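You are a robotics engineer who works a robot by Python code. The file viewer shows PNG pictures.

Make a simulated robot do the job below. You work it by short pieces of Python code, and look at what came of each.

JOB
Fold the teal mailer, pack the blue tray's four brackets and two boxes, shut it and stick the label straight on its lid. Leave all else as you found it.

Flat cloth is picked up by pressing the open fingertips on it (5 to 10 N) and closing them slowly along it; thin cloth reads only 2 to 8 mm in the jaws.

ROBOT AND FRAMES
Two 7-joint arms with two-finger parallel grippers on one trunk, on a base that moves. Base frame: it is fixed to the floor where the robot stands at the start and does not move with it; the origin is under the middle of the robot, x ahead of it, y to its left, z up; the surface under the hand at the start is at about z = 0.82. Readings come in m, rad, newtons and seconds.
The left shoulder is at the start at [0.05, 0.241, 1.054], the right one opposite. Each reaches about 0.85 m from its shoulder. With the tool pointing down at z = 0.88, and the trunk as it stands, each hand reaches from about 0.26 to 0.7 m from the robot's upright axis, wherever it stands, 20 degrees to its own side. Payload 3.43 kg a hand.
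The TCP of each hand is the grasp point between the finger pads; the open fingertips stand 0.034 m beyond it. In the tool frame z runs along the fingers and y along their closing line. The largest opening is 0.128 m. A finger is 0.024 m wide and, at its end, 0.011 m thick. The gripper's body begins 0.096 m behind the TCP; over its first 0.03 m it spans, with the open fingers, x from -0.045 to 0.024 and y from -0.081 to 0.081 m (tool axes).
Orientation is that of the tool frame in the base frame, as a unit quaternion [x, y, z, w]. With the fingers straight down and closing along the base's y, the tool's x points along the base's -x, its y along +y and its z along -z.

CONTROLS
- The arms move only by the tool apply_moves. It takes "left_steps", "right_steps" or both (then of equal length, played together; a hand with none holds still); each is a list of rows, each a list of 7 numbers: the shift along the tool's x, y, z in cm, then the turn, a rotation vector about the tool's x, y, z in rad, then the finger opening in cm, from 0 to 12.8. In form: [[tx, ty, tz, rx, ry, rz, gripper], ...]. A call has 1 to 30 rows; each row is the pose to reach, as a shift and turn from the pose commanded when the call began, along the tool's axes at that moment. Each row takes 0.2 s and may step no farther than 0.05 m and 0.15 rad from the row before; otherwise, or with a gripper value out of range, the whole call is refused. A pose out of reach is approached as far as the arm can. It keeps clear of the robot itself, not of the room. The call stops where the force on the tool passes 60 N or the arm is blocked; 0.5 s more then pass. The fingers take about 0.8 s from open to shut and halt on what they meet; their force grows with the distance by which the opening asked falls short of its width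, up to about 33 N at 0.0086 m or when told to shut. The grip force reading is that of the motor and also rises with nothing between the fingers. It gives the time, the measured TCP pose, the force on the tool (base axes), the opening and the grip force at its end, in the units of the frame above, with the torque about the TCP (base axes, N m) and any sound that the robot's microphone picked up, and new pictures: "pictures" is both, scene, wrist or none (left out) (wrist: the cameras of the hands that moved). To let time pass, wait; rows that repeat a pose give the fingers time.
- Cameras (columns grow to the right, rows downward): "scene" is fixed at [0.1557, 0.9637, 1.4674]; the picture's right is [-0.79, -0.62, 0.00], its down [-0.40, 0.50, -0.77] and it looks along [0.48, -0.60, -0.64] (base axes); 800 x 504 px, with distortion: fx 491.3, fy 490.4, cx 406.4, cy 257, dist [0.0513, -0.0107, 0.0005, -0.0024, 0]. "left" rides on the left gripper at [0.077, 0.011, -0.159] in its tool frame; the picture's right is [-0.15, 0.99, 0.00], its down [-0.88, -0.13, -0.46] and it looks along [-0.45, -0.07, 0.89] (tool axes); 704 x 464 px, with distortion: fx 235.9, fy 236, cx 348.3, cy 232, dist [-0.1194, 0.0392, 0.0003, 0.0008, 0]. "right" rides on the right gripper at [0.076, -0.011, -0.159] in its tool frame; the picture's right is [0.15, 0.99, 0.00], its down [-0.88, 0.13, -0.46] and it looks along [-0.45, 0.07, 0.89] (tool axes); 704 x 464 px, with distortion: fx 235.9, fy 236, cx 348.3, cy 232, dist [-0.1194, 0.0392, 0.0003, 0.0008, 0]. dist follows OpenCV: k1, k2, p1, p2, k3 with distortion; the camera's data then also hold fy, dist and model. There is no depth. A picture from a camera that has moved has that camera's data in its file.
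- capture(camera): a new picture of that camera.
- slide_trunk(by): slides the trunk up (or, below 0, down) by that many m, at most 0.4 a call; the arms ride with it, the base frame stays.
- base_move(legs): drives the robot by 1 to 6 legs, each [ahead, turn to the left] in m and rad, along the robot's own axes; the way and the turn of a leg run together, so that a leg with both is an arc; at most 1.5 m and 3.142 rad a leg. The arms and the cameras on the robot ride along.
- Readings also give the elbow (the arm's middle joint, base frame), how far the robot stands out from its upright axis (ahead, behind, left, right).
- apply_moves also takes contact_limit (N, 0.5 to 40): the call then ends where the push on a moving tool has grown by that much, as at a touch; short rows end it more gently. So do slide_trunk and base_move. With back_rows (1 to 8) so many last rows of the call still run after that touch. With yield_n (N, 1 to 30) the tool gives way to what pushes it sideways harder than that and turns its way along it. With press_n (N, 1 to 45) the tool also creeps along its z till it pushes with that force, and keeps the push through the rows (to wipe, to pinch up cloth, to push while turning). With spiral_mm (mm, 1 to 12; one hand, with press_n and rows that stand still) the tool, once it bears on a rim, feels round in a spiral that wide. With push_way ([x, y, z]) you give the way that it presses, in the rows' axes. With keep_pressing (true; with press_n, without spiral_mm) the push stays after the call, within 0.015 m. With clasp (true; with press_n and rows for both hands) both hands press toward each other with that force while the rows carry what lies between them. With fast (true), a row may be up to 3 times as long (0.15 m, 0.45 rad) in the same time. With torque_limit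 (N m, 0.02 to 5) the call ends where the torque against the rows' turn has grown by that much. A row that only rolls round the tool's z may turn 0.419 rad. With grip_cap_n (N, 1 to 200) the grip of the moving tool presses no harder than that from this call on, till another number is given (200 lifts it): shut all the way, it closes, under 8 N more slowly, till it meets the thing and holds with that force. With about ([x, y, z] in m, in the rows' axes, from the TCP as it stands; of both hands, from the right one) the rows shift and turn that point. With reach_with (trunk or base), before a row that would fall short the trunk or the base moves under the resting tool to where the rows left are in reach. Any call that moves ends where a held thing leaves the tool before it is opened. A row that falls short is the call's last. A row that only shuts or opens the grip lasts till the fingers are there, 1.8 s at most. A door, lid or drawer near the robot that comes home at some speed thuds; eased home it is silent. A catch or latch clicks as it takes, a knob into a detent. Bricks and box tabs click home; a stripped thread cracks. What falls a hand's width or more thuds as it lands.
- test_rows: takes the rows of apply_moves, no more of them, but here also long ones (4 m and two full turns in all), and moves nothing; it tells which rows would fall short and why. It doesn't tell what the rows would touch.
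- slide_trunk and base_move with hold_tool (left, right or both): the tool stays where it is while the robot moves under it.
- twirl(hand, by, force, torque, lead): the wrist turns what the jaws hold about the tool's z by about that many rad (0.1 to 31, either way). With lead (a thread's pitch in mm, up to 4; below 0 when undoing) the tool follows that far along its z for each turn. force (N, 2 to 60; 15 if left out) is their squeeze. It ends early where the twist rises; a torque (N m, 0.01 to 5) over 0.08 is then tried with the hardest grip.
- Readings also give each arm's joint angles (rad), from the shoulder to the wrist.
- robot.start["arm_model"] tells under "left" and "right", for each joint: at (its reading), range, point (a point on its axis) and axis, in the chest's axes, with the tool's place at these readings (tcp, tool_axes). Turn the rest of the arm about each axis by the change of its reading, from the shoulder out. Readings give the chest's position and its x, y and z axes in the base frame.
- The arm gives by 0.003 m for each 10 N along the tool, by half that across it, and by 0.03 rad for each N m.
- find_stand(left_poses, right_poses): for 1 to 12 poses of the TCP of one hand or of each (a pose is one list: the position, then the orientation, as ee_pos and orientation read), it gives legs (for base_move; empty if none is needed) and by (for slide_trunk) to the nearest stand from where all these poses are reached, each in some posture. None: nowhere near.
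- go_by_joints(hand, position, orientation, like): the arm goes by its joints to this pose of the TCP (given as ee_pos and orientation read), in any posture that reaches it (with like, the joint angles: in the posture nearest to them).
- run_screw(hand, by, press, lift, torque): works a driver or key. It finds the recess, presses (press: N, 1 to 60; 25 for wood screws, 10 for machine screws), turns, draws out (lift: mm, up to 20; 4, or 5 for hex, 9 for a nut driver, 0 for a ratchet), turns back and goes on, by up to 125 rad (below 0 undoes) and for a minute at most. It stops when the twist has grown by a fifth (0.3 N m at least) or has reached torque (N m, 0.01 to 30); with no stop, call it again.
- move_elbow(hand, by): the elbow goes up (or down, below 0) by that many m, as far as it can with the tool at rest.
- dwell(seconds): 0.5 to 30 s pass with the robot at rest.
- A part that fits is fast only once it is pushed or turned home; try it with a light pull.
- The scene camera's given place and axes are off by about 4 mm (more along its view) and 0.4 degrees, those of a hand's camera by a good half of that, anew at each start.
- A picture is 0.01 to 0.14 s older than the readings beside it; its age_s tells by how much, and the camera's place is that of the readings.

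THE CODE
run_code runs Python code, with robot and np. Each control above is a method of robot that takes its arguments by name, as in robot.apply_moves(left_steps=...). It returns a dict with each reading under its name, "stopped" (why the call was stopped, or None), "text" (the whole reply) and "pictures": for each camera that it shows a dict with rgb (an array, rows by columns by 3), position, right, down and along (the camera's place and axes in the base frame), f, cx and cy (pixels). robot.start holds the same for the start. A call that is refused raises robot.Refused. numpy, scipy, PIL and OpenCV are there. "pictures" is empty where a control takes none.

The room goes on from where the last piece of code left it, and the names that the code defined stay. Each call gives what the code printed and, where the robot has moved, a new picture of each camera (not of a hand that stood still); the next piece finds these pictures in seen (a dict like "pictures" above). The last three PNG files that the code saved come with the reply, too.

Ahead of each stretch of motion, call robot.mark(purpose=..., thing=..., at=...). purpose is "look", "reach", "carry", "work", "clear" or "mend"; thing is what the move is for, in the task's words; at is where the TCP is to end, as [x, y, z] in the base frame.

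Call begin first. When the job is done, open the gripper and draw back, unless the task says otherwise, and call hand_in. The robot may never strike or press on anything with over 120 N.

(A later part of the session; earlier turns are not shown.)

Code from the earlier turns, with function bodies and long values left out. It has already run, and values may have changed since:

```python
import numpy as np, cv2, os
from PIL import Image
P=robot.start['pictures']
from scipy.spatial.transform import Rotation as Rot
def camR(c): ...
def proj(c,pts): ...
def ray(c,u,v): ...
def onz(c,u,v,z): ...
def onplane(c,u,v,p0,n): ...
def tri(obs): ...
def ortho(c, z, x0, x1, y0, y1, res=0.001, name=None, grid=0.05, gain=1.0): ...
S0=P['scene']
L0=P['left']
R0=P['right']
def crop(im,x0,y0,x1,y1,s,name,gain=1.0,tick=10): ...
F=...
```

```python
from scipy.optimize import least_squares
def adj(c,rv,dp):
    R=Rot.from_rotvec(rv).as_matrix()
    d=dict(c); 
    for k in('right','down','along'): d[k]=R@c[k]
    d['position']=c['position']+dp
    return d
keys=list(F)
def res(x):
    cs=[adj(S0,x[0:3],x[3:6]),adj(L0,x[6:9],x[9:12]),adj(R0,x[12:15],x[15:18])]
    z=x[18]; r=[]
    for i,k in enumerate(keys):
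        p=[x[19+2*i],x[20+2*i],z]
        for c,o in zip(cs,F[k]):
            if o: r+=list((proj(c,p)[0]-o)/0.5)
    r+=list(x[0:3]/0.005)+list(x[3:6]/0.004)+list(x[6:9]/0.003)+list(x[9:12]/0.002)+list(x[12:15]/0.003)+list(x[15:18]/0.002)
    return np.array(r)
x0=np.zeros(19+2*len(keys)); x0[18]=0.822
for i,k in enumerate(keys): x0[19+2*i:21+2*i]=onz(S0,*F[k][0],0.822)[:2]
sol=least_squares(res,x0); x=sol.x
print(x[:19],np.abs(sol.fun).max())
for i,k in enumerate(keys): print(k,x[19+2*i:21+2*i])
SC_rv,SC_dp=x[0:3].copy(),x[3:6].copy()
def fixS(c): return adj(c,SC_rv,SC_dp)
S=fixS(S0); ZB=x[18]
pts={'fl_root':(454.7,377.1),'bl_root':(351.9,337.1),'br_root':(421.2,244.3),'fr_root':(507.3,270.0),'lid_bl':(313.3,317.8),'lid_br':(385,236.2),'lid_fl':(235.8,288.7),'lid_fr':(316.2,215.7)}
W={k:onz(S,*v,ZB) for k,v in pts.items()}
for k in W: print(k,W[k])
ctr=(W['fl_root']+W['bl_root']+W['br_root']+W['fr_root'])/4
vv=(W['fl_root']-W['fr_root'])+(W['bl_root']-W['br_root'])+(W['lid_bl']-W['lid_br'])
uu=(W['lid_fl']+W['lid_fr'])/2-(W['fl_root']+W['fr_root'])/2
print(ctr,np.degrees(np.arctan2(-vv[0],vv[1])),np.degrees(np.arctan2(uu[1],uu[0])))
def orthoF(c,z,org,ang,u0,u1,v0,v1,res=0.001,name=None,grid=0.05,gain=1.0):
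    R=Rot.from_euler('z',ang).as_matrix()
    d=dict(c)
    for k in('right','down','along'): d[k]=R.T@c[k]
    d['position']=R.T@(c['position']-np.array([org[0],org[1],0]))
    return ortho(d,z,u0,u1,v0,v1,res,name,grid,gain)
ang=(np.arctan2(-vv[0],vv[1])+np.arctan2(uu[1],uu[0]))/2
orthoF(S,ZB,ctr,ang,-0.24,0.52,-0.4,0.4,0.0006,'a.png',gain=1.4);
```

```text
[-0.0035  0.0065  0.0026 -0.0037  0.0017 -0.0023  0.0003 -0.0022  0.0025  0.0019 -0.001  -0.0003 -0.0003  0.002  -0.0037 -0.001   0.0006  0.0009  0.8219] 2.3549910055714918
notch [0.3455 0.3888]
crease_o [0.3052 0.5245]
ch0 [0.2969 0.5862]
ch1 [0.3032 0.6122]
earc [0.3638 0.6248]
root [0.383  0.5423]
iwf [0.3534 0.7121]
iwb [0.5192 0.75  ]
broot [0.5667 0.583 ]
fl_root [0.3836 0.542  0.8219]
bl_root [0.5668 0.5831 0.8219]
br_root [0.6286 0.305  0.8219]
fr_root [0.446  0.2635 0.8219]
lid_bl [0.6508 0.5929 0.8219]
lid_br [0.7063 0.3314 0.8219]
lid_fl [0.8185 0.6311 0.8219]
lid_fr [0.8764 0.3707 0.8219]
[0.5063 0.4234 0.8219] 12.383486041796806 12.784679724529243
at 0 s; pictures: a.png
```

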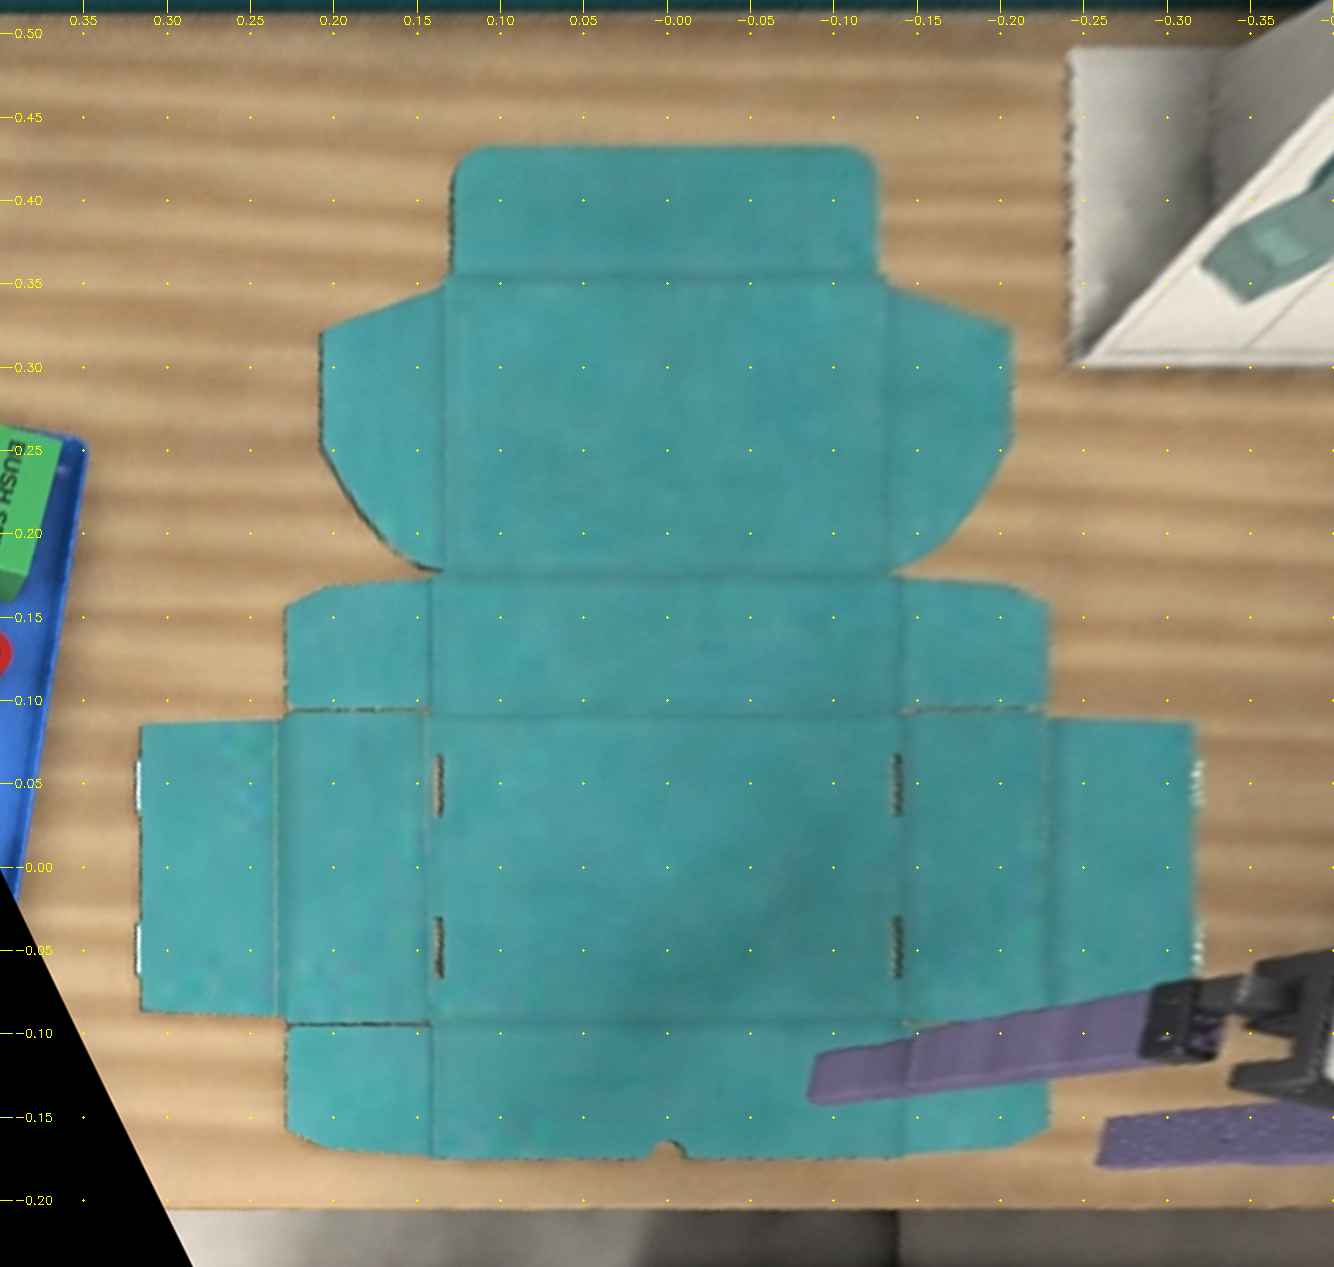

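```python
ORG=np.array([ctr[0],ctr[1],0.]); ANG=ang
RB=Rot.from_euler('z',ANG).as_matrix()
def B2W(p): return ORG+RB@np.asarray(p,float)
def W2B(p): return RB.T@(np.asarray(p,float)-ORG)
AM=robot.start['arm_model']
def fk(h,q):
    m=AM[h]; R=np.eye(3); t=np.zeros(3); pts=[]; axs=[]
    for i in range(7):
        p=R@np.array(m['point'][i])+t; a=R@np.array(m['axis'][i]); a/=np.linalg.norm(a)
        pts.append(p); axs.append(a)
        Ri=Rot.from_rotvec(a*(q[i]-m['at'][i])).as_matrix()
        R=Ri@R; t=Ri@(t-p)+p
    return R@np.array(m['tcp'])+t, R@np.array(m['tool_axes']).T, np.array(pts), np.array(axs)
def ik(h,p,Rt,q0,it=80):
    lo,hi=np.array(AM[h]['range']).T; lo=lo+0.04; hi=hi-0.04
    q=np.array(q0,float)
    for k in range(it):
        pp,RR,pts,axs=fk(h,q)
        e=np.r_[p-pp,0.3*Rot.from_matrix(Rt@RR.T).as_rotvec()]
        if np.linalg.norm(e)<2e-4: break
        J=np.vstack([np.cross(axs,pp-pts).T,0.3*axs.T])
        free=np.ones(7,bool)
        for _ in range(3):
            Jf=J*free
            dq=Jf.T@np.linalg.solve(Jf@Jf.T+1e-4*np.eye(6),e)
            bad=((q>=hi-1e-6)&(dq>0))|((q<=lo+1e-6)&(dq<0))
            if not bad.any(): break
            free&=~bad
        s=min(1,0.25/max(np.abs(dq).max(),1e-9))
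        q=np.clip(q+s*dq,lo,hi)
    return q,np.linalg.norm(e)
D0=np.diag([-1.,1,-1])
def ori(yaw=0,pitch=0,roll=0):
    # in the blank frame. yaw about z first; pitch>0: fingers point ahead (+u); roll>0: fingers point to the left (+v)
    return Rot.from_euler('x',roll,degrees=True).as_matrix()@Rot.from_euler('y',-pitch,degrees=True).as_matrix()@Rot.from_euler('z',yaw,degrees=True).as_matrix()@D0
print(ori(0,20,0)[:,2],ori(0,0,20)[:,2])
qL=robot.start['left_joint angles']
for su in(-0.50,-0.46,-0.43):
  for nm,p,o in[('front',[-0.19,0.1,0.854],ori()),('wing',[0.265,0.15,0.854],ori()),('wing-.08',[0.185,0.15,0.854],ori()),('wing p15',[0.255,0.15,0.854],ori(0,15,0)),('side',[0,0.26,0.854],ori()),('tray',[0.18,0.52,0.86],ori())]:
    q,e=ik('left',np.array(p)-[su,0,1.0535],o,qL)
    print(su,nm,round(e,4),q)
# card
cp=[onz(S,360,196.5,0.822),onz(S,431.5,126.5,0.822)]
print([W2B(p) for p in cp])
src=np.float32([[291.3,75],[384,25.5],[431.5,126.5],[360,196.5]])
ims=[robot.capture(camera='scene')['pictures']['scene']['rgb'].astype(float) for i in range(8)]
av=np.mean(ims,0)
H=cv2.getPerspectiveTransform(src,np.float32([[0,0],[1400,0],[1400,900],[0,900]]))
Image.fromarray(np.clip(cv2.warpPerspective(av,H,(1400,900),flags=cv2.INTER_CUBIC)*1.5,0,255).astype(np.uint8)).save('card.png')
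for nm,u,v in[('pillar',572,357),('pillar',628,378)]: print(nm,onz(S,u,v,0))
```

```text
[ 0.342   0.     -0.9397] [ 0.      0.342  -0.9397]
-0.5 front 0.0111 [-1.1119  2.5256  1.2582  2.2794  1.835  -1.2859  1.5697]
-0.5 wing 0.1961 [-1.1119  2.5256  0.9606  1.3366  1.9919 -0.9938  0.5669]
-0.5 wing-.08 0.1404 [-1.1119  2.5256  0.9907  1.4105  1.9757 -1.0837  0.6447]
-0.5 wing p15 0.153 [-1.1119  2.5256  0.9463  1.4093  1.8127 -0.8438  0.6925]
-0.5 side 0.0 [-0.9072  2.5256  0.6839  1.6086  2.1334 -1.1544  0.6279]
-0.5 tray 0.086 [-1.1119  2.5256  0.4053  0.7272  2.4879 -1.1876 -0.2223]
-0.46 front 0.011 [-1.1119  2.5256  1.3006  2.4016  1.8306 -1.2836  1.7002]
-0.46 wing 0.1678 [-1.1119  2.5256  0.9752  1.371   1.9842 -1.0389  0.6031]
-0.46 wing-.08 0.1141 [-1.1119  2.5256  1.0071  1.4566  1.966  -1.1276  0.6932]
-0.46 wing p15 0.1252 [-1.1119  2.5256  0.964   1.4535  1.7912 -0.8912  0.7422]
-0.46 side 0.0 [-0.7943  2.4844  0.6019  1.7931  2.1217 -1.0935  0.6996]
-0.46 tray 0.0556 [-1.1119  2.5256  0.3659  0.7154  2.5266 -1.241  -0.252 ]
-0.43 front 0.0143 [-1.1119  2.5256  1.3346  2.4733  1.8456 -1.2809  1.7752]
-0.43 wing 0.1472 [-1.1119  2.5256  0.9867  1.4001  1.9779 -1.0726  0.6337]
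-0.43 wing-.08 0.095 [-1.1119  2.5256  1.0202  1.4962  1.9578 -1.1593  0.7348]
-0.43 wing p15 0.1051 [-1.1119  2.5256  0.9785  1.4915  1.7732 -0.9281  0.7849]
-0.43 side 0.0001 [-0.7293  2.4352  0.5748  1.922   2.0819 -1.0779  0.7674]
-0.43 tray 0.0331 [-1.1119  2.5256  0.3289  0.7065  2.5621 -1.2796 -0.2781]
[array([ 0.3012, -0.2453,  0.822 ]), array([ 0.3012, -0.6737,  0.822 ])]
pillar [ 0.3892 -0.3496  0.    ]
pillar [ 0.1952 -0.3865  0.    ]
at 0 s; pictures: card.png
```

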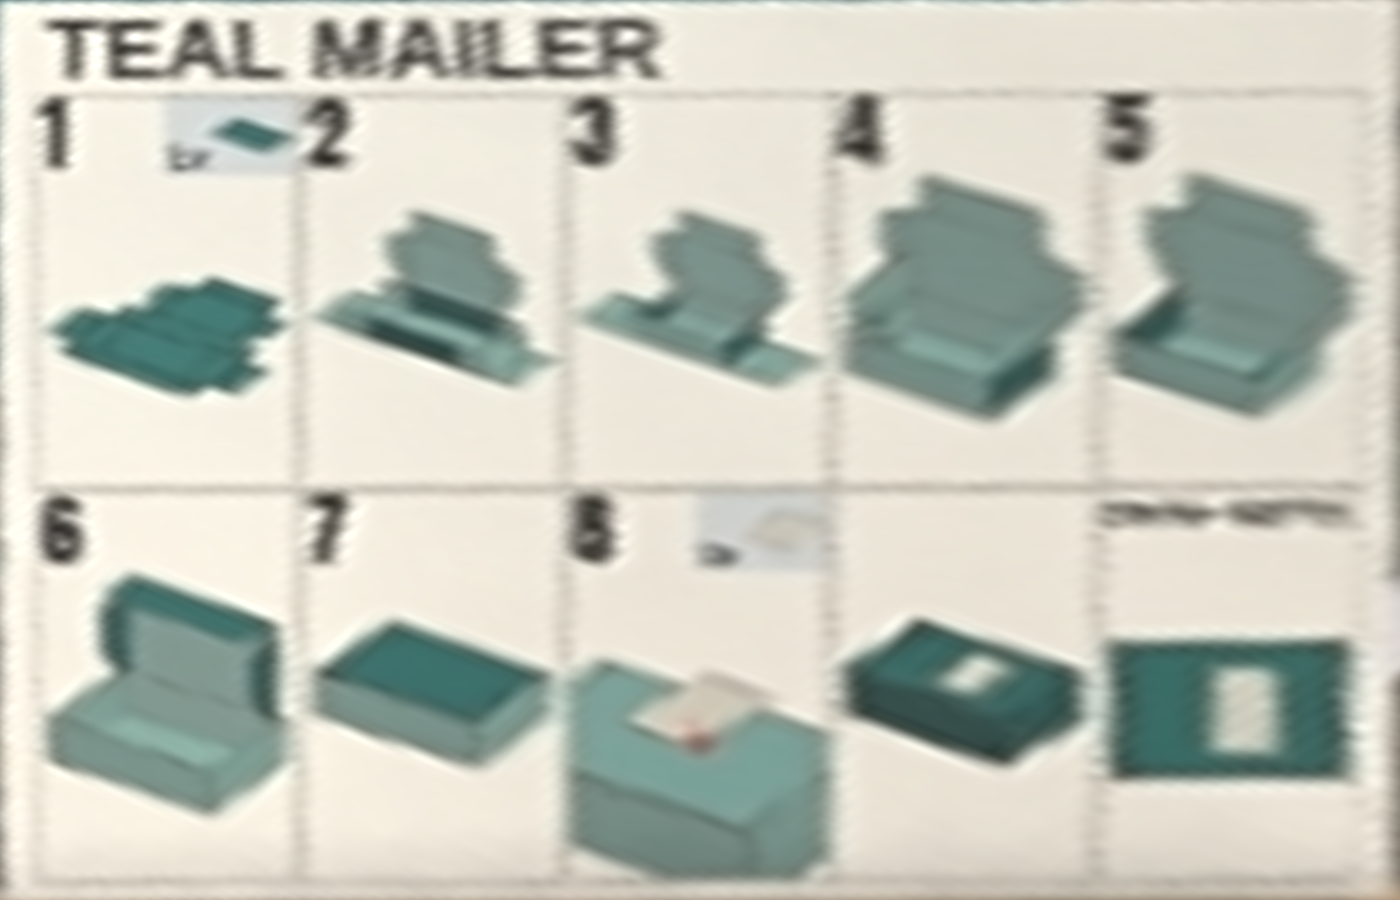

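```python
rng=np.random.default_rng(0)
def margin(h,q):
    lo,hi=np.array(AM[h]['range']).T
    m=np.minimum(q-lo,hi-q); m[3]=max(m[3],0.0)
    return m
def iksols(h,p,Rt,n=25):
    lo,hi=np.array(AM[h]['range']).T; out=[]
    for i in range(n):
        q0=np.array([rng.uniform(0.3,2.5),rng.uniform(0,1.3),rng.uniform(-2,1),rng.uniform(0.5,2),rng.uniform(-2.5,2.5),rng.uniform(-1.8,1.8),rng.uniform(-2,2)])
        q,e=ik(h,p,Rt,q0,60)
        if e<1e-3: out.append((margin(h,q).min(),q,fk(h,q)[2][3]))
    out.sort(key=lambda a:-a[0]); return out
su=-0.47
for cz in(1.0535,1.13):
  for nm,p,o in[('front',[-0.19,0.1,0.854],ori()),('wing-.08',[0.185,0.15,0.854],ori()),('side',[0,0.26,0.854],ori()),('sidetop',[0,0.12,1.02],ori()),('wingup',[0.09,0.2,1.02],ori(0,0,-90)@Rot.from_euler('z',90,degrees=True).as_matrix())]:
    s=iksols('left',np.array(p)-[su,0,cz],o,16)
    print(cz,nm,len(s))
    for a in s[:3]: print('    ',round(a[0],2),np.round(a[1],2),np.round(a[2],2))
```

```text
1.0535 front 5
     0.16 [ 1.95  0.58 -1.78  2.35  1.8  -1.35  1.71] [0.3  0.39 0.1 ]
     0.16 [ 1.5   0.57 -1.35  2.35 -1.49  1.74 -1.37] [ 0.32  0.39 -0.02]
     0.16 [ 1.62  0.59 -1.47  2.35 -1.45  1.63 -1.38] [0.32 0.4  0.02]
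1.0535 wing-.08 0
1.0535 side 8
     0.58 [ 1.97  0.86 -1.98  1.75  1.81 -1.42  0.82] [0.25 0.46 0.08]
     0.56 [ 1.98  0.85 -2.01  1.75 -1.33  1.41 -2.33] [0.25 0.46 0.08]
     0.41 [ 1.7   0.9  -1.63  1.75  1.66 -1.6   0.85] [0.26 0.47 0.03]
1.0535 sidetop 9
     0.39 [ 2.24  0.43 -1.91  1.46  2.17 -1.62  0.94] [0.28 0.35 0.18]
     0.34 [ 2.19  0.44 -1.82  1.46 -1.03  1.67 -2.17] [0.29 0.36 0.16]
     0.3 [ 2.14  0.45 -1.75  1.46  2.07 -1.71  0.99] [0.29 0.36 0.15]
1.0535 wingup 11
     0.61 [ 1.45  0.88 -1.47  1.06 -0.07  1.4   1.54] [ 0.26  0.47 -0.02]
     0.61 [ 1.59  0.88 -1.73  1.06  0.11  1.4   1.45] [0.26 0.47 0.  ]
     0.59 [ 1.69  0.86 -1.93  1.06  0.23  1.41  1.38] [0.27 0.46 0.02]
1.13 front 8
     0.17 [ 1.42  0.6  -1.59  2.35  1.41 -1.59  1.75] [ 0.31  0.4  -0.04]
     0.17 [ 1.59  0.58 -1.75  2.35 -1.68  1.44 -1.37] [0.32 0.4  0.  ]
     0.17 [ 1.44  0.6  -1.61  2.35 -1.73  1.57 -1.39] [ 0.32  0.4  -0.04]
1.13 wing-.08 0
1.13 side 8
     0.66 [ 1.72  0.87 -1.9   1.75  1.63 -1.35  0.85] [0.26 0.47 0.03]
     0.54 [ 1.54  0.9  -1.66  1.75 -1.61  1.47 -2.29] [ 0.26  0.47 -0.01]
     0.36 [ 1.26  0.88 -1.29  1.75  1.39 -1.65  0.83] [ 0.25  0.47 -0.06]
1.13 sidetop 11
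     0.39 [ 1.96  0.51 -1.71  1.59 -1.23  1.62 -2.07] [0.31 0.37 0.1 ]
     0.33 [ 2.33  0.36 -2.24  1.59 -0.84  1.3  -2.26] [0.27 0.34 0.19]
     0.3 [ 1.86  0.51 -1.57  1.59 -1.31  1.71 -2.04] [0.32 0.38 0.08]
1.13 wingup 13
     0.58 [ 1.33  0.84 -1.52  0.98 -0.04  1.43  1.38] [ 0.27  0.46 -0.05]
     0.57 [ 1.51  0.82 -1.89  0.98  0.22  1.44  1.25] [ 0.27  0.46 -0.02]
     0.49 [ 0.99  0.72 -0.75  0.98 -0.58  1.51  1.64] [ 0.26  0.44 -0.12]
at 0 s; pictures: none, as the robot has not moved
```

```python
ST={'r':robot.start}
def upd(r,show=True):
    ST['r']=r
    if show: rep(r)
    return r
def rep(r=None):
    r=r or ST['r']
    print('t',r['t'],'stopped:',r['stopped'])
    for h in('left','right'):
        if h+'_ee_pos' not in r: continue
        p,R=pose(h,r); tip=p+0.034*R[:,2]
        print(f" {h[0]} tcp{p} tip{tip} z{np.round(R[:,2],3)} y{np.round(R[:,1],3)} F{np.round(RB.T@np.array(r[h+'_force']),1)} gap {r[h+'_finger_gap']} gf {r[h+'_grip_force']} q{np.round(r[h+'_joint angles'],2)}")
    known=('t:','left_','right_','trunk travel','robot x','stands out','chest ','at ')
    ex=[l for l in r['text'].split('\n') if l and not l.startswith(known)]
    if ex: print(' >>',' | '.join(ex))
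def pose(h,r=None):
    r=r or ST['r']
    return W2B(r[h+'_ee_pos']), RB.T@Rot.from_quat(r[h+'_orientation']).as_matrix()
def mark(purpose,thing,p): robot.mark(purpose=purpose,thing=thing,at=[float(a) for a in B2W(p)])
T=B2W([-0.48,0,0]); th=np.arctan2(T[1],T[0]); d=np.hypot(T[0],T[1])
print(T,th,d)
mark('reach','teal mailer',[-0.48+0.367,0.062,1.048])
r=upd(robot.base_move(legs=[[0,float(th)],[float(d),0],[0,float(ANG-th)]]))
print(r['text'])
```

```text
[0.0378 0.3188 0.    ] 1.4528389998096582 0.3210460543572359
t 8.8 stopped: None
 l tcp[-0.1328  0.3846  0.9927] tip[-0.1328  0.3846  0.9587] z[ 0.  0. -1.] y[-0.003  1.     0.   ] F[-0.5  0.4 -0.9] gap 0.128 gf 0.0 q[-0.11  2.02  0.42  1.96  2.1  -1.66  0.53]
 r tcp[-0.1131  0.0644  1.0487] tip[-0.1131  0.0643  1.0147] z[-0.    -0.002 -1.   ] y[-0.001  1.    -0.002] F[0.7 0.6 0. ] gap 0.128 gf 0.1 q[ 1.91 -0.03 -1.2   1.39 -1.28  1.97 -1.6 ]
t: 8.8
left_ee_pos: [0.2929, 0.7698, 0.9927]
left_orientation: [-0.111, 0.994, 0.0, 0.0]
left_force: [-0.6, 0.3, -0.9]
left_torque: [-0.02, -0.01, 0.01]
left_finger_gap: 0.128
left_grip_force: 0.0
left_joint angles: [-0.108, 2.019, 0.422, 1.958, 2.098, -1.658, 0.534]
left_elbow: [0.0043, 0.8443, 1.1918]
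right_ee_pos: [0.3818, 0.4616, 1.0487]
right_orientation: [-0.11, 0.994, -0.001, 0.0]
right_force: [0.6, 0.7, 0.0]
right_torque: [0.0, -0.01, 0.0]
right_finger_gap: 0.128
right_grip_force: 0.1
right_joint angles: [1.908, -0.031, -1.201, 1.388, -1.281, 1.967, -1.6]
right_elbow: [0.4149, 0.1886, 1.161]
trunk travel left (down, up): [-0.225, 0.176]
robot x, y, heading: [0.0402, 0.322, 0.22]
stands out: [0.414, 0.28, 0.59, 0.296]
chest position: [0.0372, 0.3207, 1.0542]
chest axes: [[0.9753, 0.2207, 0.0001], [-0.2207, 0.9753, -0.0002], [-0.0002, 0.0002, 1.0]]
at 9 s; pictures: scene, right, left
```

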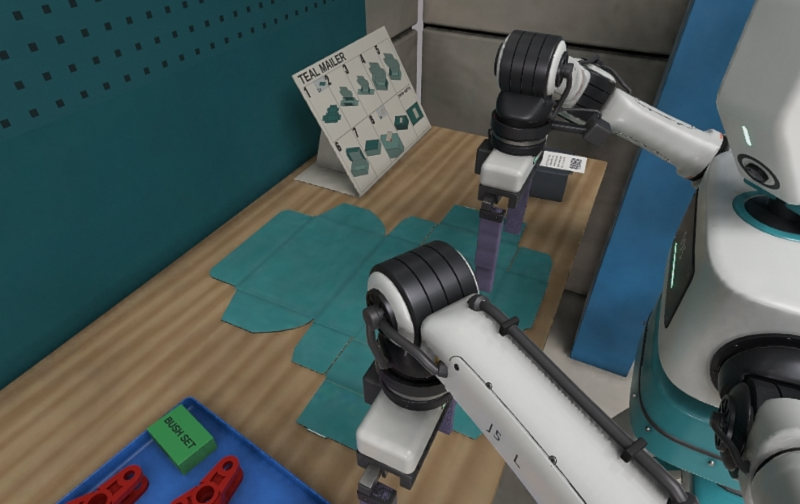

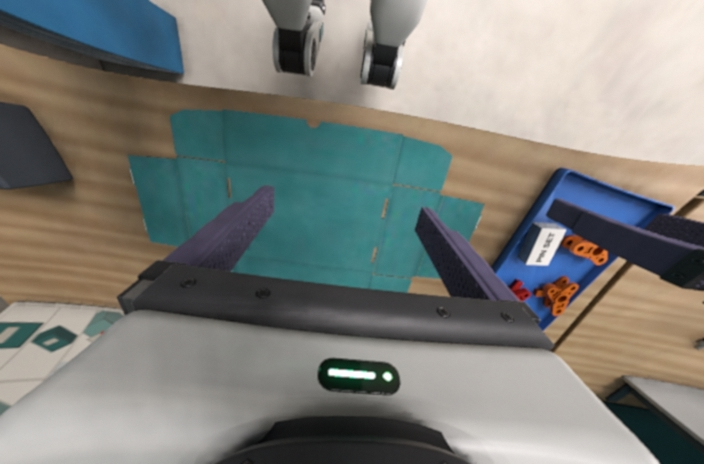

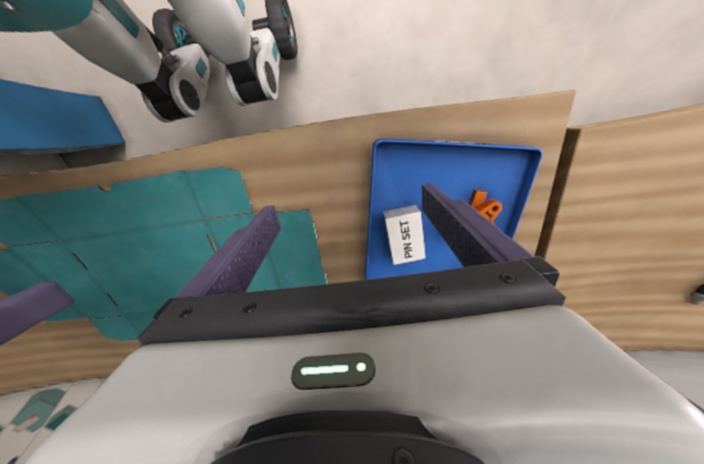

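```python
S1,L1,R1=fixS(seen['scene']),seen['left'],seen['right']
orthoF(R1,ZB,ORG,ANG,-0.26,0.3,-0.6,0.8,0.001,'a.png')
orthoF(L1,ZB,ORG,ANG,-0.26,0.3,-0.4,0.8,0.001,'b.png')
crop(S1['rgb'],470,20,800,300,4,'c.png',1.2)
```

```text
at 9 s; pictures: a.png, b.png, c.png
```

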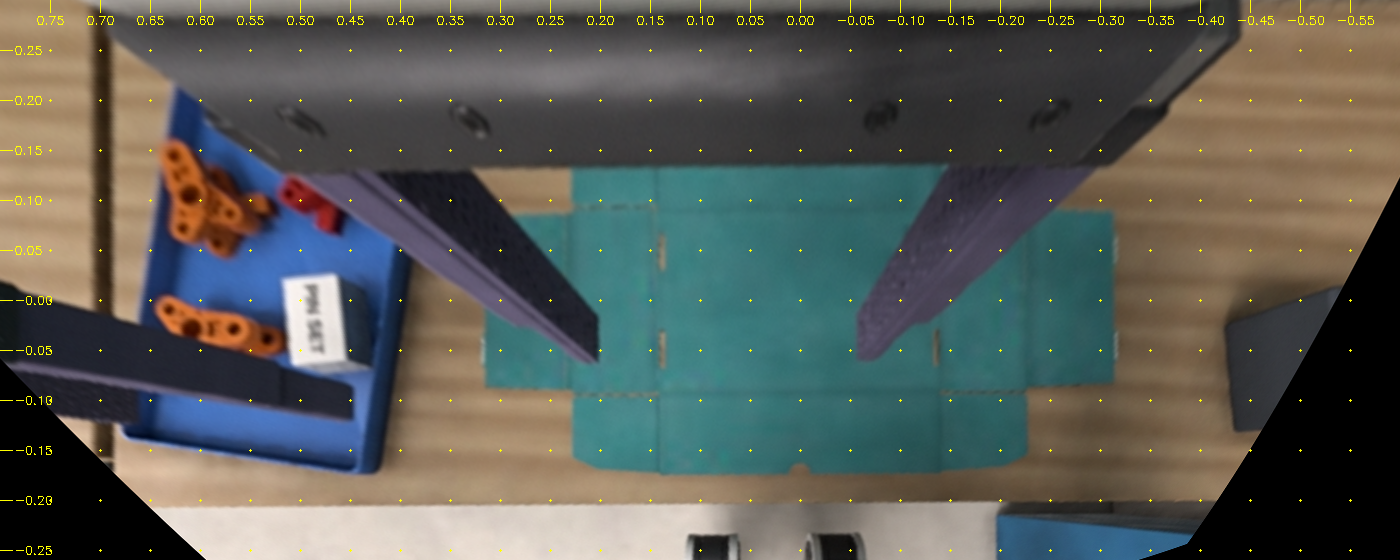

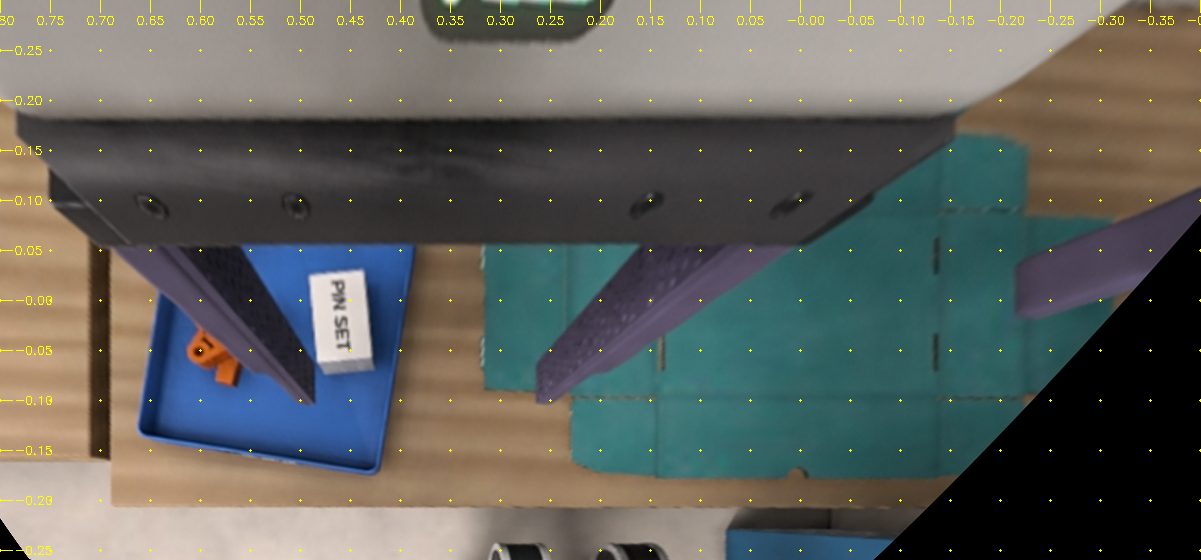

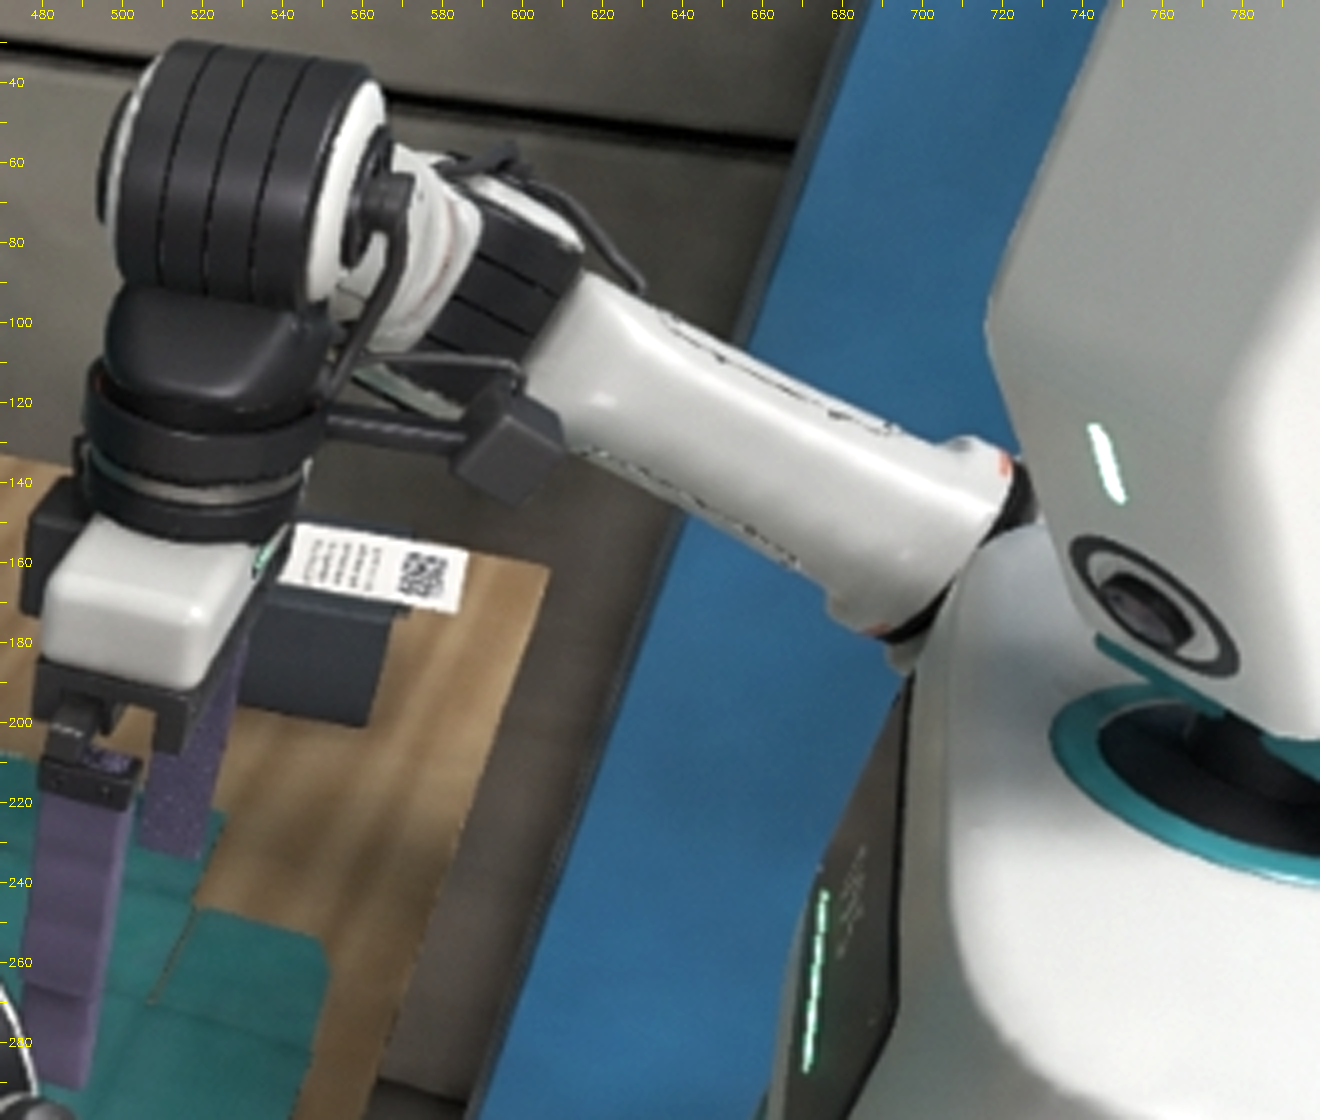

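```python
from scipy.interpolate import PchipInterpolator
from scipy.spatial.transform import RotationSpline
TIP=0.034
GR={'left':0.128,'right':0.128}
def tipof(h,r=None):
    p,R=pose(h,r); return p+TIP*R[:,2]
def torows(h,poses,base=None):
    # poses: list of (tip position, R, grip) in the blank frame
    p0,R0_=base if base is not None else pose(h)
    rows=[]
    for tp,R,g in poses:
        p=np.asarray(tp,float)-TIP*R[:,2]
        rows.append([float(a) for a in np.r_[100*R0_.T@(p-p0),Rot.from_matrix(R0_.T@R).as_rotvec(),100*g]])
    return rows
def curve(h,wps,base=None):
    p0,R0_=base if base is not None else pose(h)
    Ps=[p0+TIP*R0_[:,2]]; Rs=[R0_]; Gs=[GR[h]]
    for w in wps:
        Ps.append(np.asarray(w[0],float)); Rs.append(w[1] if len(w)>1 and w[1] is not None else Rs[-1]); Gs.append(w[2] if len(w)>2 and w[2] is not None else Gs[-1])
    Ps=np.array(Ps)
    ds=[max(np.linalg.norm(Ps[i+1]-Ps[i]),0.3*np.linalg.norm(Rot.from_matrix(Rs[i].T@Rs[i+1]).as_rotvec()),0.5*abs(Gs[i+1]-Gs[i]),1e-4) for i in range(len(Ps)-1)]
    s=np.r_[0,np.cumsum(ds)]
    fp=PchipInterpolator(s,Ps); fg=PchipInterpolator(s,Gs)
    q=Rot.from_matrix(np.array(Rs)).as_quat()
    for i in range(1,len(q)):
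        if q[i]@q[i-1]<0: q[i]=-q[i]
    fq=PchipInterpolator(s,q)
    return s[-1],lambda a:(fp(a*s[-1]),Rot.from_quat(fq(a*s[-1])).as_matrix(),float(np.clip(fg(a*s[-1]),0,0.128)))
def prof(n):
    w=np.ones(n)
    if n>=4: w[0]=0.55; w[-1]=0.45
    if n>=8: w[0]=0.4; w[1]=0.8; w[-1]=0.3; w[-2]=0.7
    return np.cumsum(w)/w.sum()
def okrows(rows):
    a=np.array([[0]*7]+rows); 
    dp=np.linalg.norm(np.diff(a[:,:3],axis=0),axis=1).max()
    R=Rot.from_rotvec(a[:,3:6]); dr=np.linalg.norm((R[:-1].inv()*R[1:]).as_rotvec(),axis=1).max()
    return dp<4.9 and dr<0.146
def plan(L=None,R=None,speed=0.17,baseL=None,baseR=None):
    cs={}; bs={'left':baseL,'right':baseR}
    if L: cs['left']=curve('left',L,baseL)
    if R: cs['right']=curve('right',R,baseR)
    n=max(1,int(np.ceil(max(c[0] for c in cs.values())/(speed*0.2))))
    if n>=4: n+=1
    while True:
        ps={h:[c[1](a) for a in prof(n)] for h,c in cs.items()}
        rows={h:torows(h,ps[h],bs[h]) for h in ps}
        if all(okrows(r) for r in rows.values()): break
        n+=1
    return ps,rows
def run(rows,show=True,**kw):
    r=robot.apply_moves(**{h+'_steps':v for h,v in rows.items()},**kw)
    for h,v in rows.items(): GR[h]=v[-1][6]/100
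    return upd(r,show)
def go(L=None,R=None,speed=0.17,show=True,baseL=None,baseR=None,**kw):
    ps,rows=plan(L,R,speed,baseL,baseR)
    n=len(next(iter(rows.values())))
    if n<=30: return run(rows,show,**kw)
    k=(n+1)//2
    r=run({h:v[:k] for h,v in rows.items()},False,**kw)
    if r['stopped']: rep(r); return r
    return run({h:torows(h,v[k:],(v[k-1][0]-TIP*v[k-1][1][:,2],v[k-1][1])) for h,v in ps.items()},show,**kw)
def test(L=None,R=None,speed=0.24):
    ps,rows=plan(L,R,speed)
    n=len(next(iter(rows.values()))); idx=np.unique(np.linspace(0,n-1,min(n,30)).round().astype(int))
    print(robot.test_rows(**{h+'_steps':[v[i] for i in idx] for h,v in rows.items()})['text'])
test(R=[([0.015,-0.075,0.835],ori(0,12,0),0.08)])
test(L=[([-0.192,0.10,0.85],ori(),0)])
def chestT(r=None):
    r=r or ST['r']; return W2B(r['chest position']),RB.T@np.array(r['chest axes']).T
cp_,cR=chestT(); print(cp_,cR)
q0=np.array(ST['r']['left_joint angles'])
q1,e=ik('left',cR.T@(np.array([-0.192,0.12,0.92+TIP])-cp_),cR.T@ori(),[1.8,0.58,-1.65,2.35,1.75,-1.5,1.71]); print(q1,e)
for a in np.linspace(0,1,7):
    p,R,pts,_=fk('left',q0+(q1-q0)*a); print(cp_+cR@p,R[:,2],pts[3])
```

```text
every row is in reach
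every row is in reach
[-0.4802  0.002   1.0542] [[ 1.     -0.0029 -0.0002]
 [ 0.0029  1.      0.0002]
 [ 0.0001 -0.0002  1.    ]]
[ 1.9808  0.6623 -1.4605  2.2424  2.051  -1.6452  1.6138] 7.842797741464958e-06
[-0.1325  0.3838  0.9929] [-0.0014 -0.0003 -1.    ] [0.0834 0.517  0.1389]
[-0.1489  0.3851  0.9684] [ 0.0436 -0.2064 -0.9775] [0.0526 0.543  0.0731]
[-0.1462  0.3388  0.9474] [ 0.0458 -0.397  -0.9167] [0.0693 0.5511 0.0065]
[-0.1407  0.264   0.9457] [-0.0137 -0.5021 -0.8647] [ 0.1251  0.5407 -0.0336]
[-0.1503  0.187   0.9563] [-0.0936 -0.4725 -0.8764] [ 0.1976  0.5129 -0.0293]
[-0.174   0.1332  0.9611] [-0.1084 -0.2955 -0.9492] [0.2587 0.4702 0.0212]
[-0.192  0.12   0.954] [-0.0001  0.0002 -1.    ] [0.2845 0.4161 0.1044]
at 9 s; pictures: scene
```

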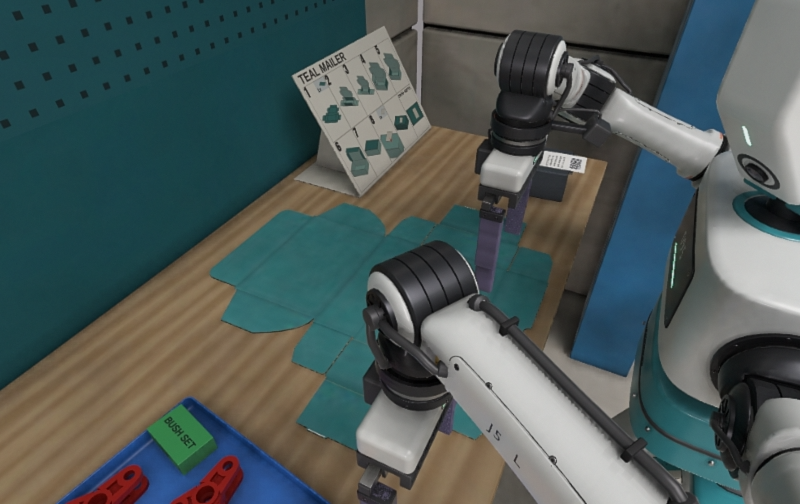

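```python
mark('reach','teal mailer',[0.008,-0.075,0.858])
go(R=[([0.0,-0.06,0.89],ori(0,10,0),0.085),([0.015,-0.075,0.831],ori(0,12,0),0.08)],speed=0.2)
mark('work','teal mailer',[0.008,-0.075,0.857])
r=upd(robot.apply_moves(right_steps=[[0,0,0,0,0,0,8]]*2,press_n=15,push_way=[float(a) for a in pose('right')[1].T@[0,0,-1]],keep_pressing=True))
def wpose(tp,R):
    p=np.asarray(tp,float)-TIP*R[:,2]
    return dict(position=[float(a) for a in B2W(p)],orientation=[float(a) for a in Rot.from_matrix(RB@R).as_quat()])
mark('reach','teal mailer front wall',[-0.192,0.12,0.954])
r=upd(robot.go_by_joints(hand='left',**wpose([-0.192,0.12,0.92],ori()),like=[1.8,0.62,-1.45,2.24,1.85,-1.65,1.65]))
```

```text
t 11.0 stopped: None
 l tcp[-0.1324  0.3842  0.9928] tip[-0.1324  0.3842  0.9588] z[ 0.  0. -1.] y[-0.003  1.     0.   ] F[-0.6  0.  -0.4] gap 0.128 gf 0.1 q[-0.11  2.02  0.42  1.96  2.1  -1.66  0.53]
 r tcp[ 0.0088 -0.0743  0.8624] tip[ 0.0157 -0.0741  0.8291] z[ 0.205  0.006 -0.979] y[-0.002  1.     0.005] F[ 0.7 -1.1  0.6] gap 0.0801 gf 0.1 q[ 1.76  0.46 -1.68  1.74 -1.6   1.45 -1.86]
 >> right joints allow a turn about the tool's z of: [4.887, -1.047]
t 11.8 stopped: None
 l tcp[-0.1322  0.3833  0.9945] tip[-0.1321  0.3833  0.9605] z[ 0.002 -0.    -1.   ] y[-0.003  1.    -0.   ] F[ 0.4  0.4 -0.4] gap 0.128 gf 0.1 q[-0.11  2.02  0.42  1.96  2.1  -1.66  0.53]
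 r tcp[ 0.0084 -0.0741  0.859 ] tip[ 0.0156 -0.0741  0.8258] z[ 0.21   0.001 -0.978] y[-0.004  1.     0.   ] F[-1.6 -3.4 14.7] gap 0.0802 gf 0.1 q[ 1.75  0.45 -1.69  1.74 -1.62  1.45 -1.85]
 >> right joints allow a turn about the tool's z of: [4.887, -1.047]
t 16.8 stopped: None
 l tcp[-0.1917  0.121   0.9548] tip[-0.1916  0.1211  0.9208] z[ 0.002  0.004 -1.   ] y[-0.003  1.     0.004] F[0.1 0.6 0.1] gap 0.128 gf 0.1 q[ 1.87  0.65 -1.35  2.24  2.01 -1.72  1.66]
 r tcp[ 0.0084 -0.0741  0.8589] tip[ 0.0156 -0.0741  0.8257] z[ 0.21   0.001 -0.978] y[-0.004  1.     0.   ] F[-0.8 -3.2 15.8] gap 0.0802 gf 0.1 q[ 1.75  0.45 -1.69  1.74 -1.62  1.45 -1.85]
at 17 s; pictures: scene, right, left
```

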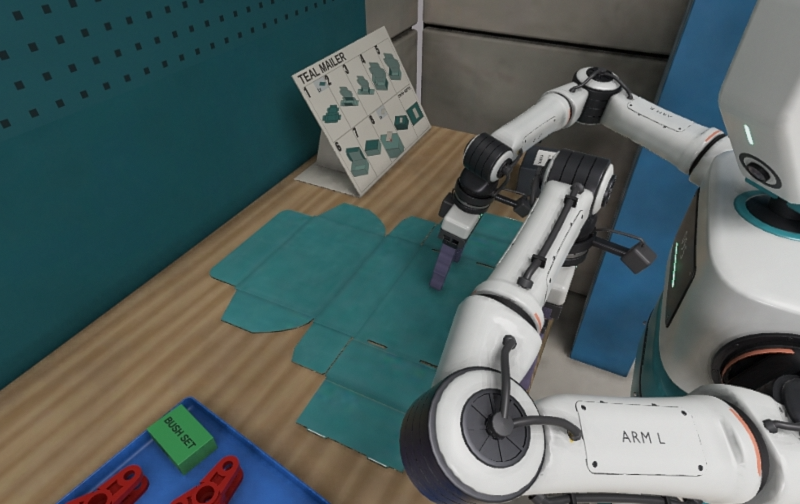

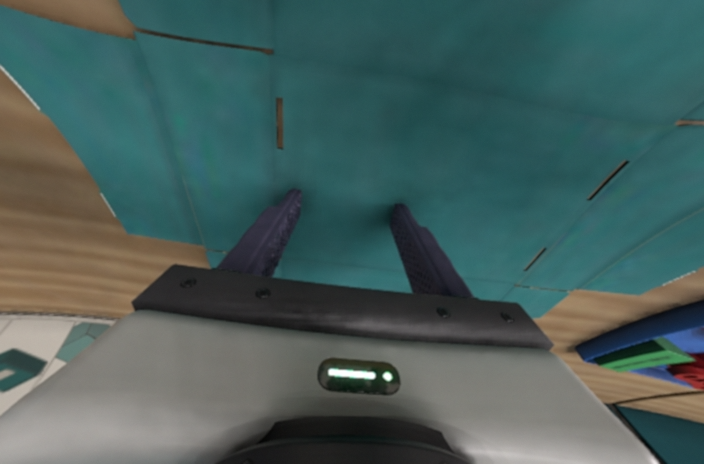

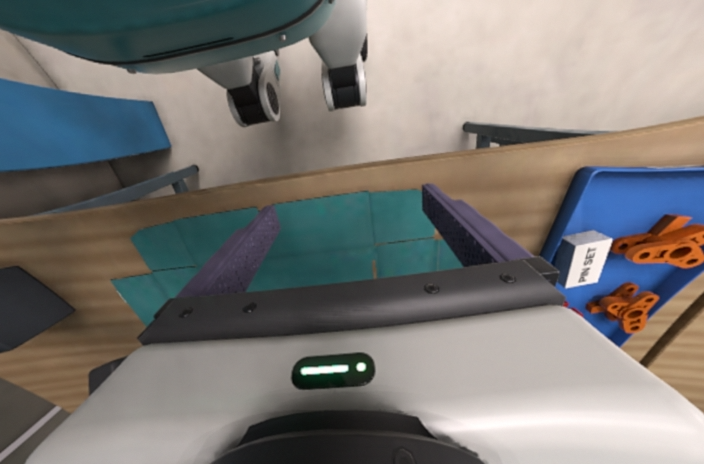

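```python
L2,R2=seen['left'],seen['right']
mark('reach','teal mailer front wall',[-0.190,0.10,0.855])
go(L=[([-0.190,0.10,0.828],ori(),0.0)],speed=0.12,show=False)
go(L=[([-0.190,0.10,0.816],ori(),0.0)],speed=0.015,contact_limit=2.5)
c=robot.capture(camera='left')['pictures']['left']
orthoF(c,0.8232,ORG,ANG,-0.23,-0.05,-0.05,0.25,0.00025,'a.png',grid=0.01);
```

```text
t 19.8 stopped: stopped in row 5 (left hand): the force on the tool changed by as much as was asked; the commanded pose now lies on the row's line, as far along as the tool got
 l tcp[-0.191   0.1008  0.8544] tip[-0.191   0.1007  0.8204] z[-0.    -0.004 -1.   ] y[ 0.003  1.    -0.004] F[ 0.2 -0.2  0.1] gap 0.0001 gf 25.7 q[ 1.68  0.59 -1.53  2.31  1.7  -1.58  1.72]
 r tcp[ 0.0084 -0.0741  0.8589] tip[ 0.0156 -0.0741  0.8257] z[ 0.212 -0.001 -0.977] y[-0.002  1.    -0.002] F[-0.7 -2.7 15.1] gap 0.0802 gf 0.1 q[ 1.75  0.45 -1.69  1.74 -1.62  1.45 -1.85]
 >> left joints allow a turn about the tool's z of: [4.712, -1.222] | stopped in row 5 (left hand): the force on the tool changed by as much as was asked; the commanded pose now lies on the row's line, as far along as the tool got
at 20 s; pictures: scene, left, a.png
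```

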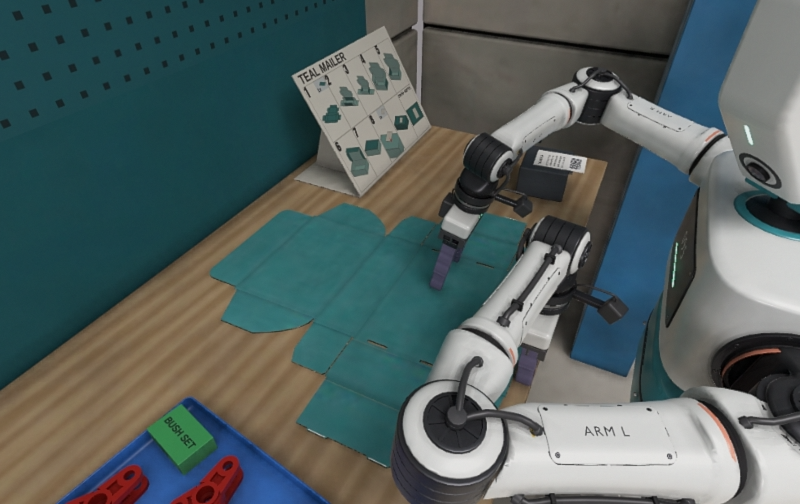

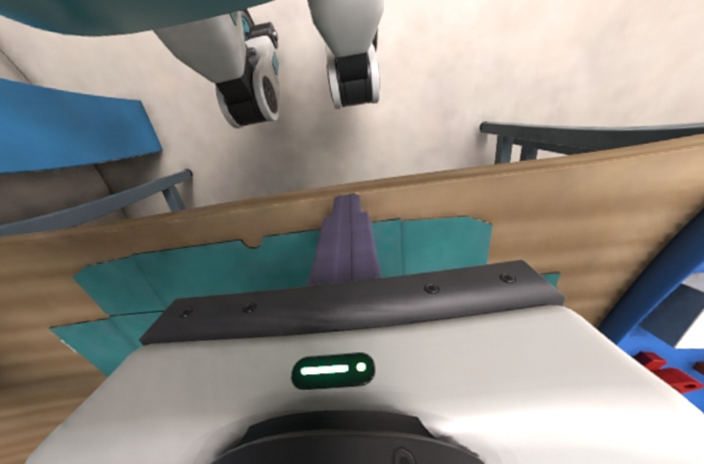

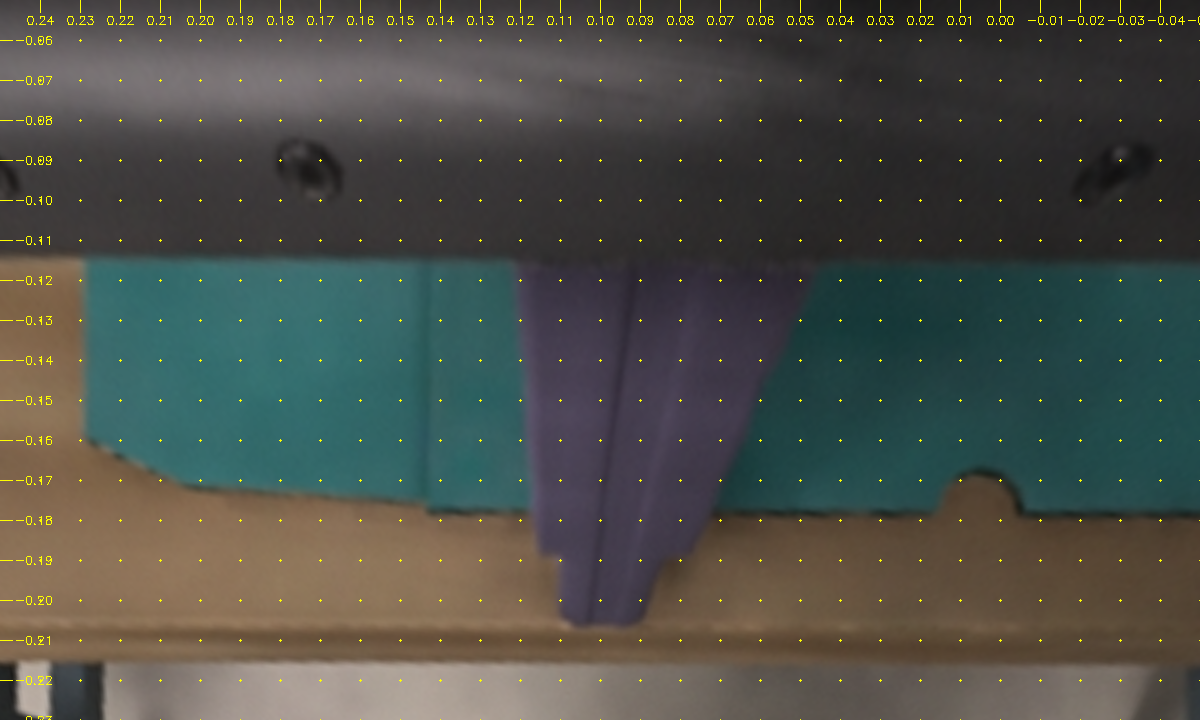

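```python
mark('work','teal mailer front wall',[-0.186,0.10,0.855])
go(L=[([-0.183,0.1007,0.8205],ori(),0.0)],speed=0.01,contact_limit=4)
```

```text
t 21.4 stopped: stopped in row 5 (left hand): the force on the tool changed by as much as was asked; the commanded pose now lies on the row's line, as far along as the tool got
 l tcp[-0.1847  0.0991  0.855 ] tip[-0.1847  0.0993  0.821 ] z[ 0.     0.004 -1.   ] y[-0.001  1.     0.004] F[-0.6  0.1  1.4] gap 0.0001 gf 25.6 q[ 1.68  0.58 -1.54  2.29  1.7  -1.59  1.71]
 r tcp[ 0.0085 -0.074   0.8589] tip[ 0.0157 -0.0741  0.8257] z[ 0.212 -0.001 -0.977] y[-0.002  1.    -0.002] F[-0.5 -3.1 14.8] gap 0.0802 gf 0.8 q[ 1.75  0.45 -1.69  1.74 -1.62  1.45 -1.84]
 >> left joints allow a turn about the tool's z of: [4.712, -1.222] | stopped in row 5 (left hand): the force on the tool changed by as much as was asked; the commanded pose now lies on the row's line, as far along as the tool got
at 21 s; pictures: scene, left
```

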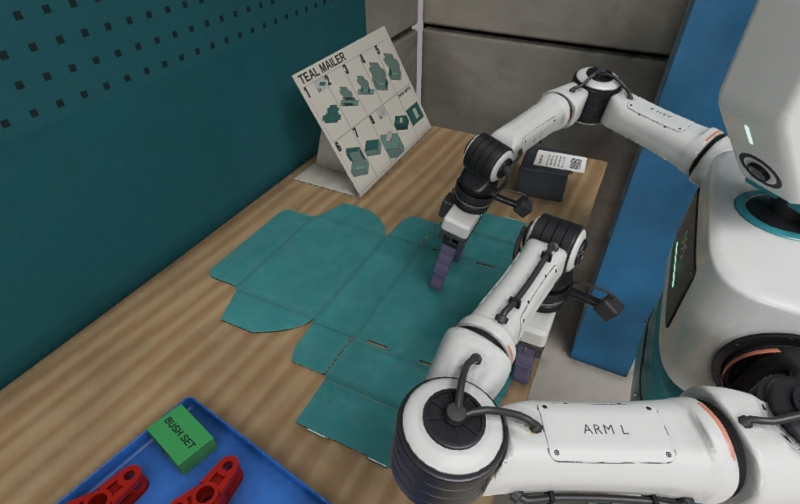

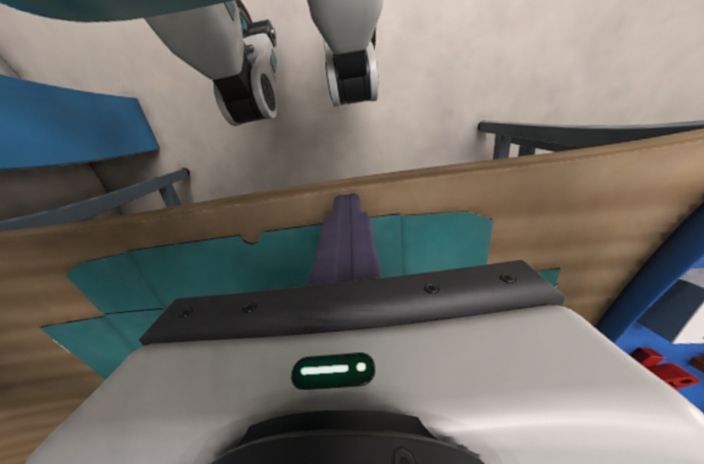

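```python
def cap(n):
    c=robot.capture(camera=n)['pictures'][n]
    return fixS(c) if n=='scene' else c
c=cap('left')
orthoF(c,0.8232,ORG,ANG,-0.23,-0.10,-0.25,0.25,0.0004,'a.png',grid=0.01)
c2=cap('right')
a=orthoF(R2,0.8232,ORG,ANG,-0.13,0.1,-0.33,0.25,0.0005,None,grid=0.05)
b=orthoF(c2,0.8232,ORG,ANG,-0.13,0.1,-0.33,0.25,0.0005,None,grid=0.05)
Image.fromarray(np.vstack([a,b])).save('b.png')
print(robot.dwell(seconds=0.5)['text'] if False else '')
```

```text
at 21 s; pictures: a.png, b.png
```

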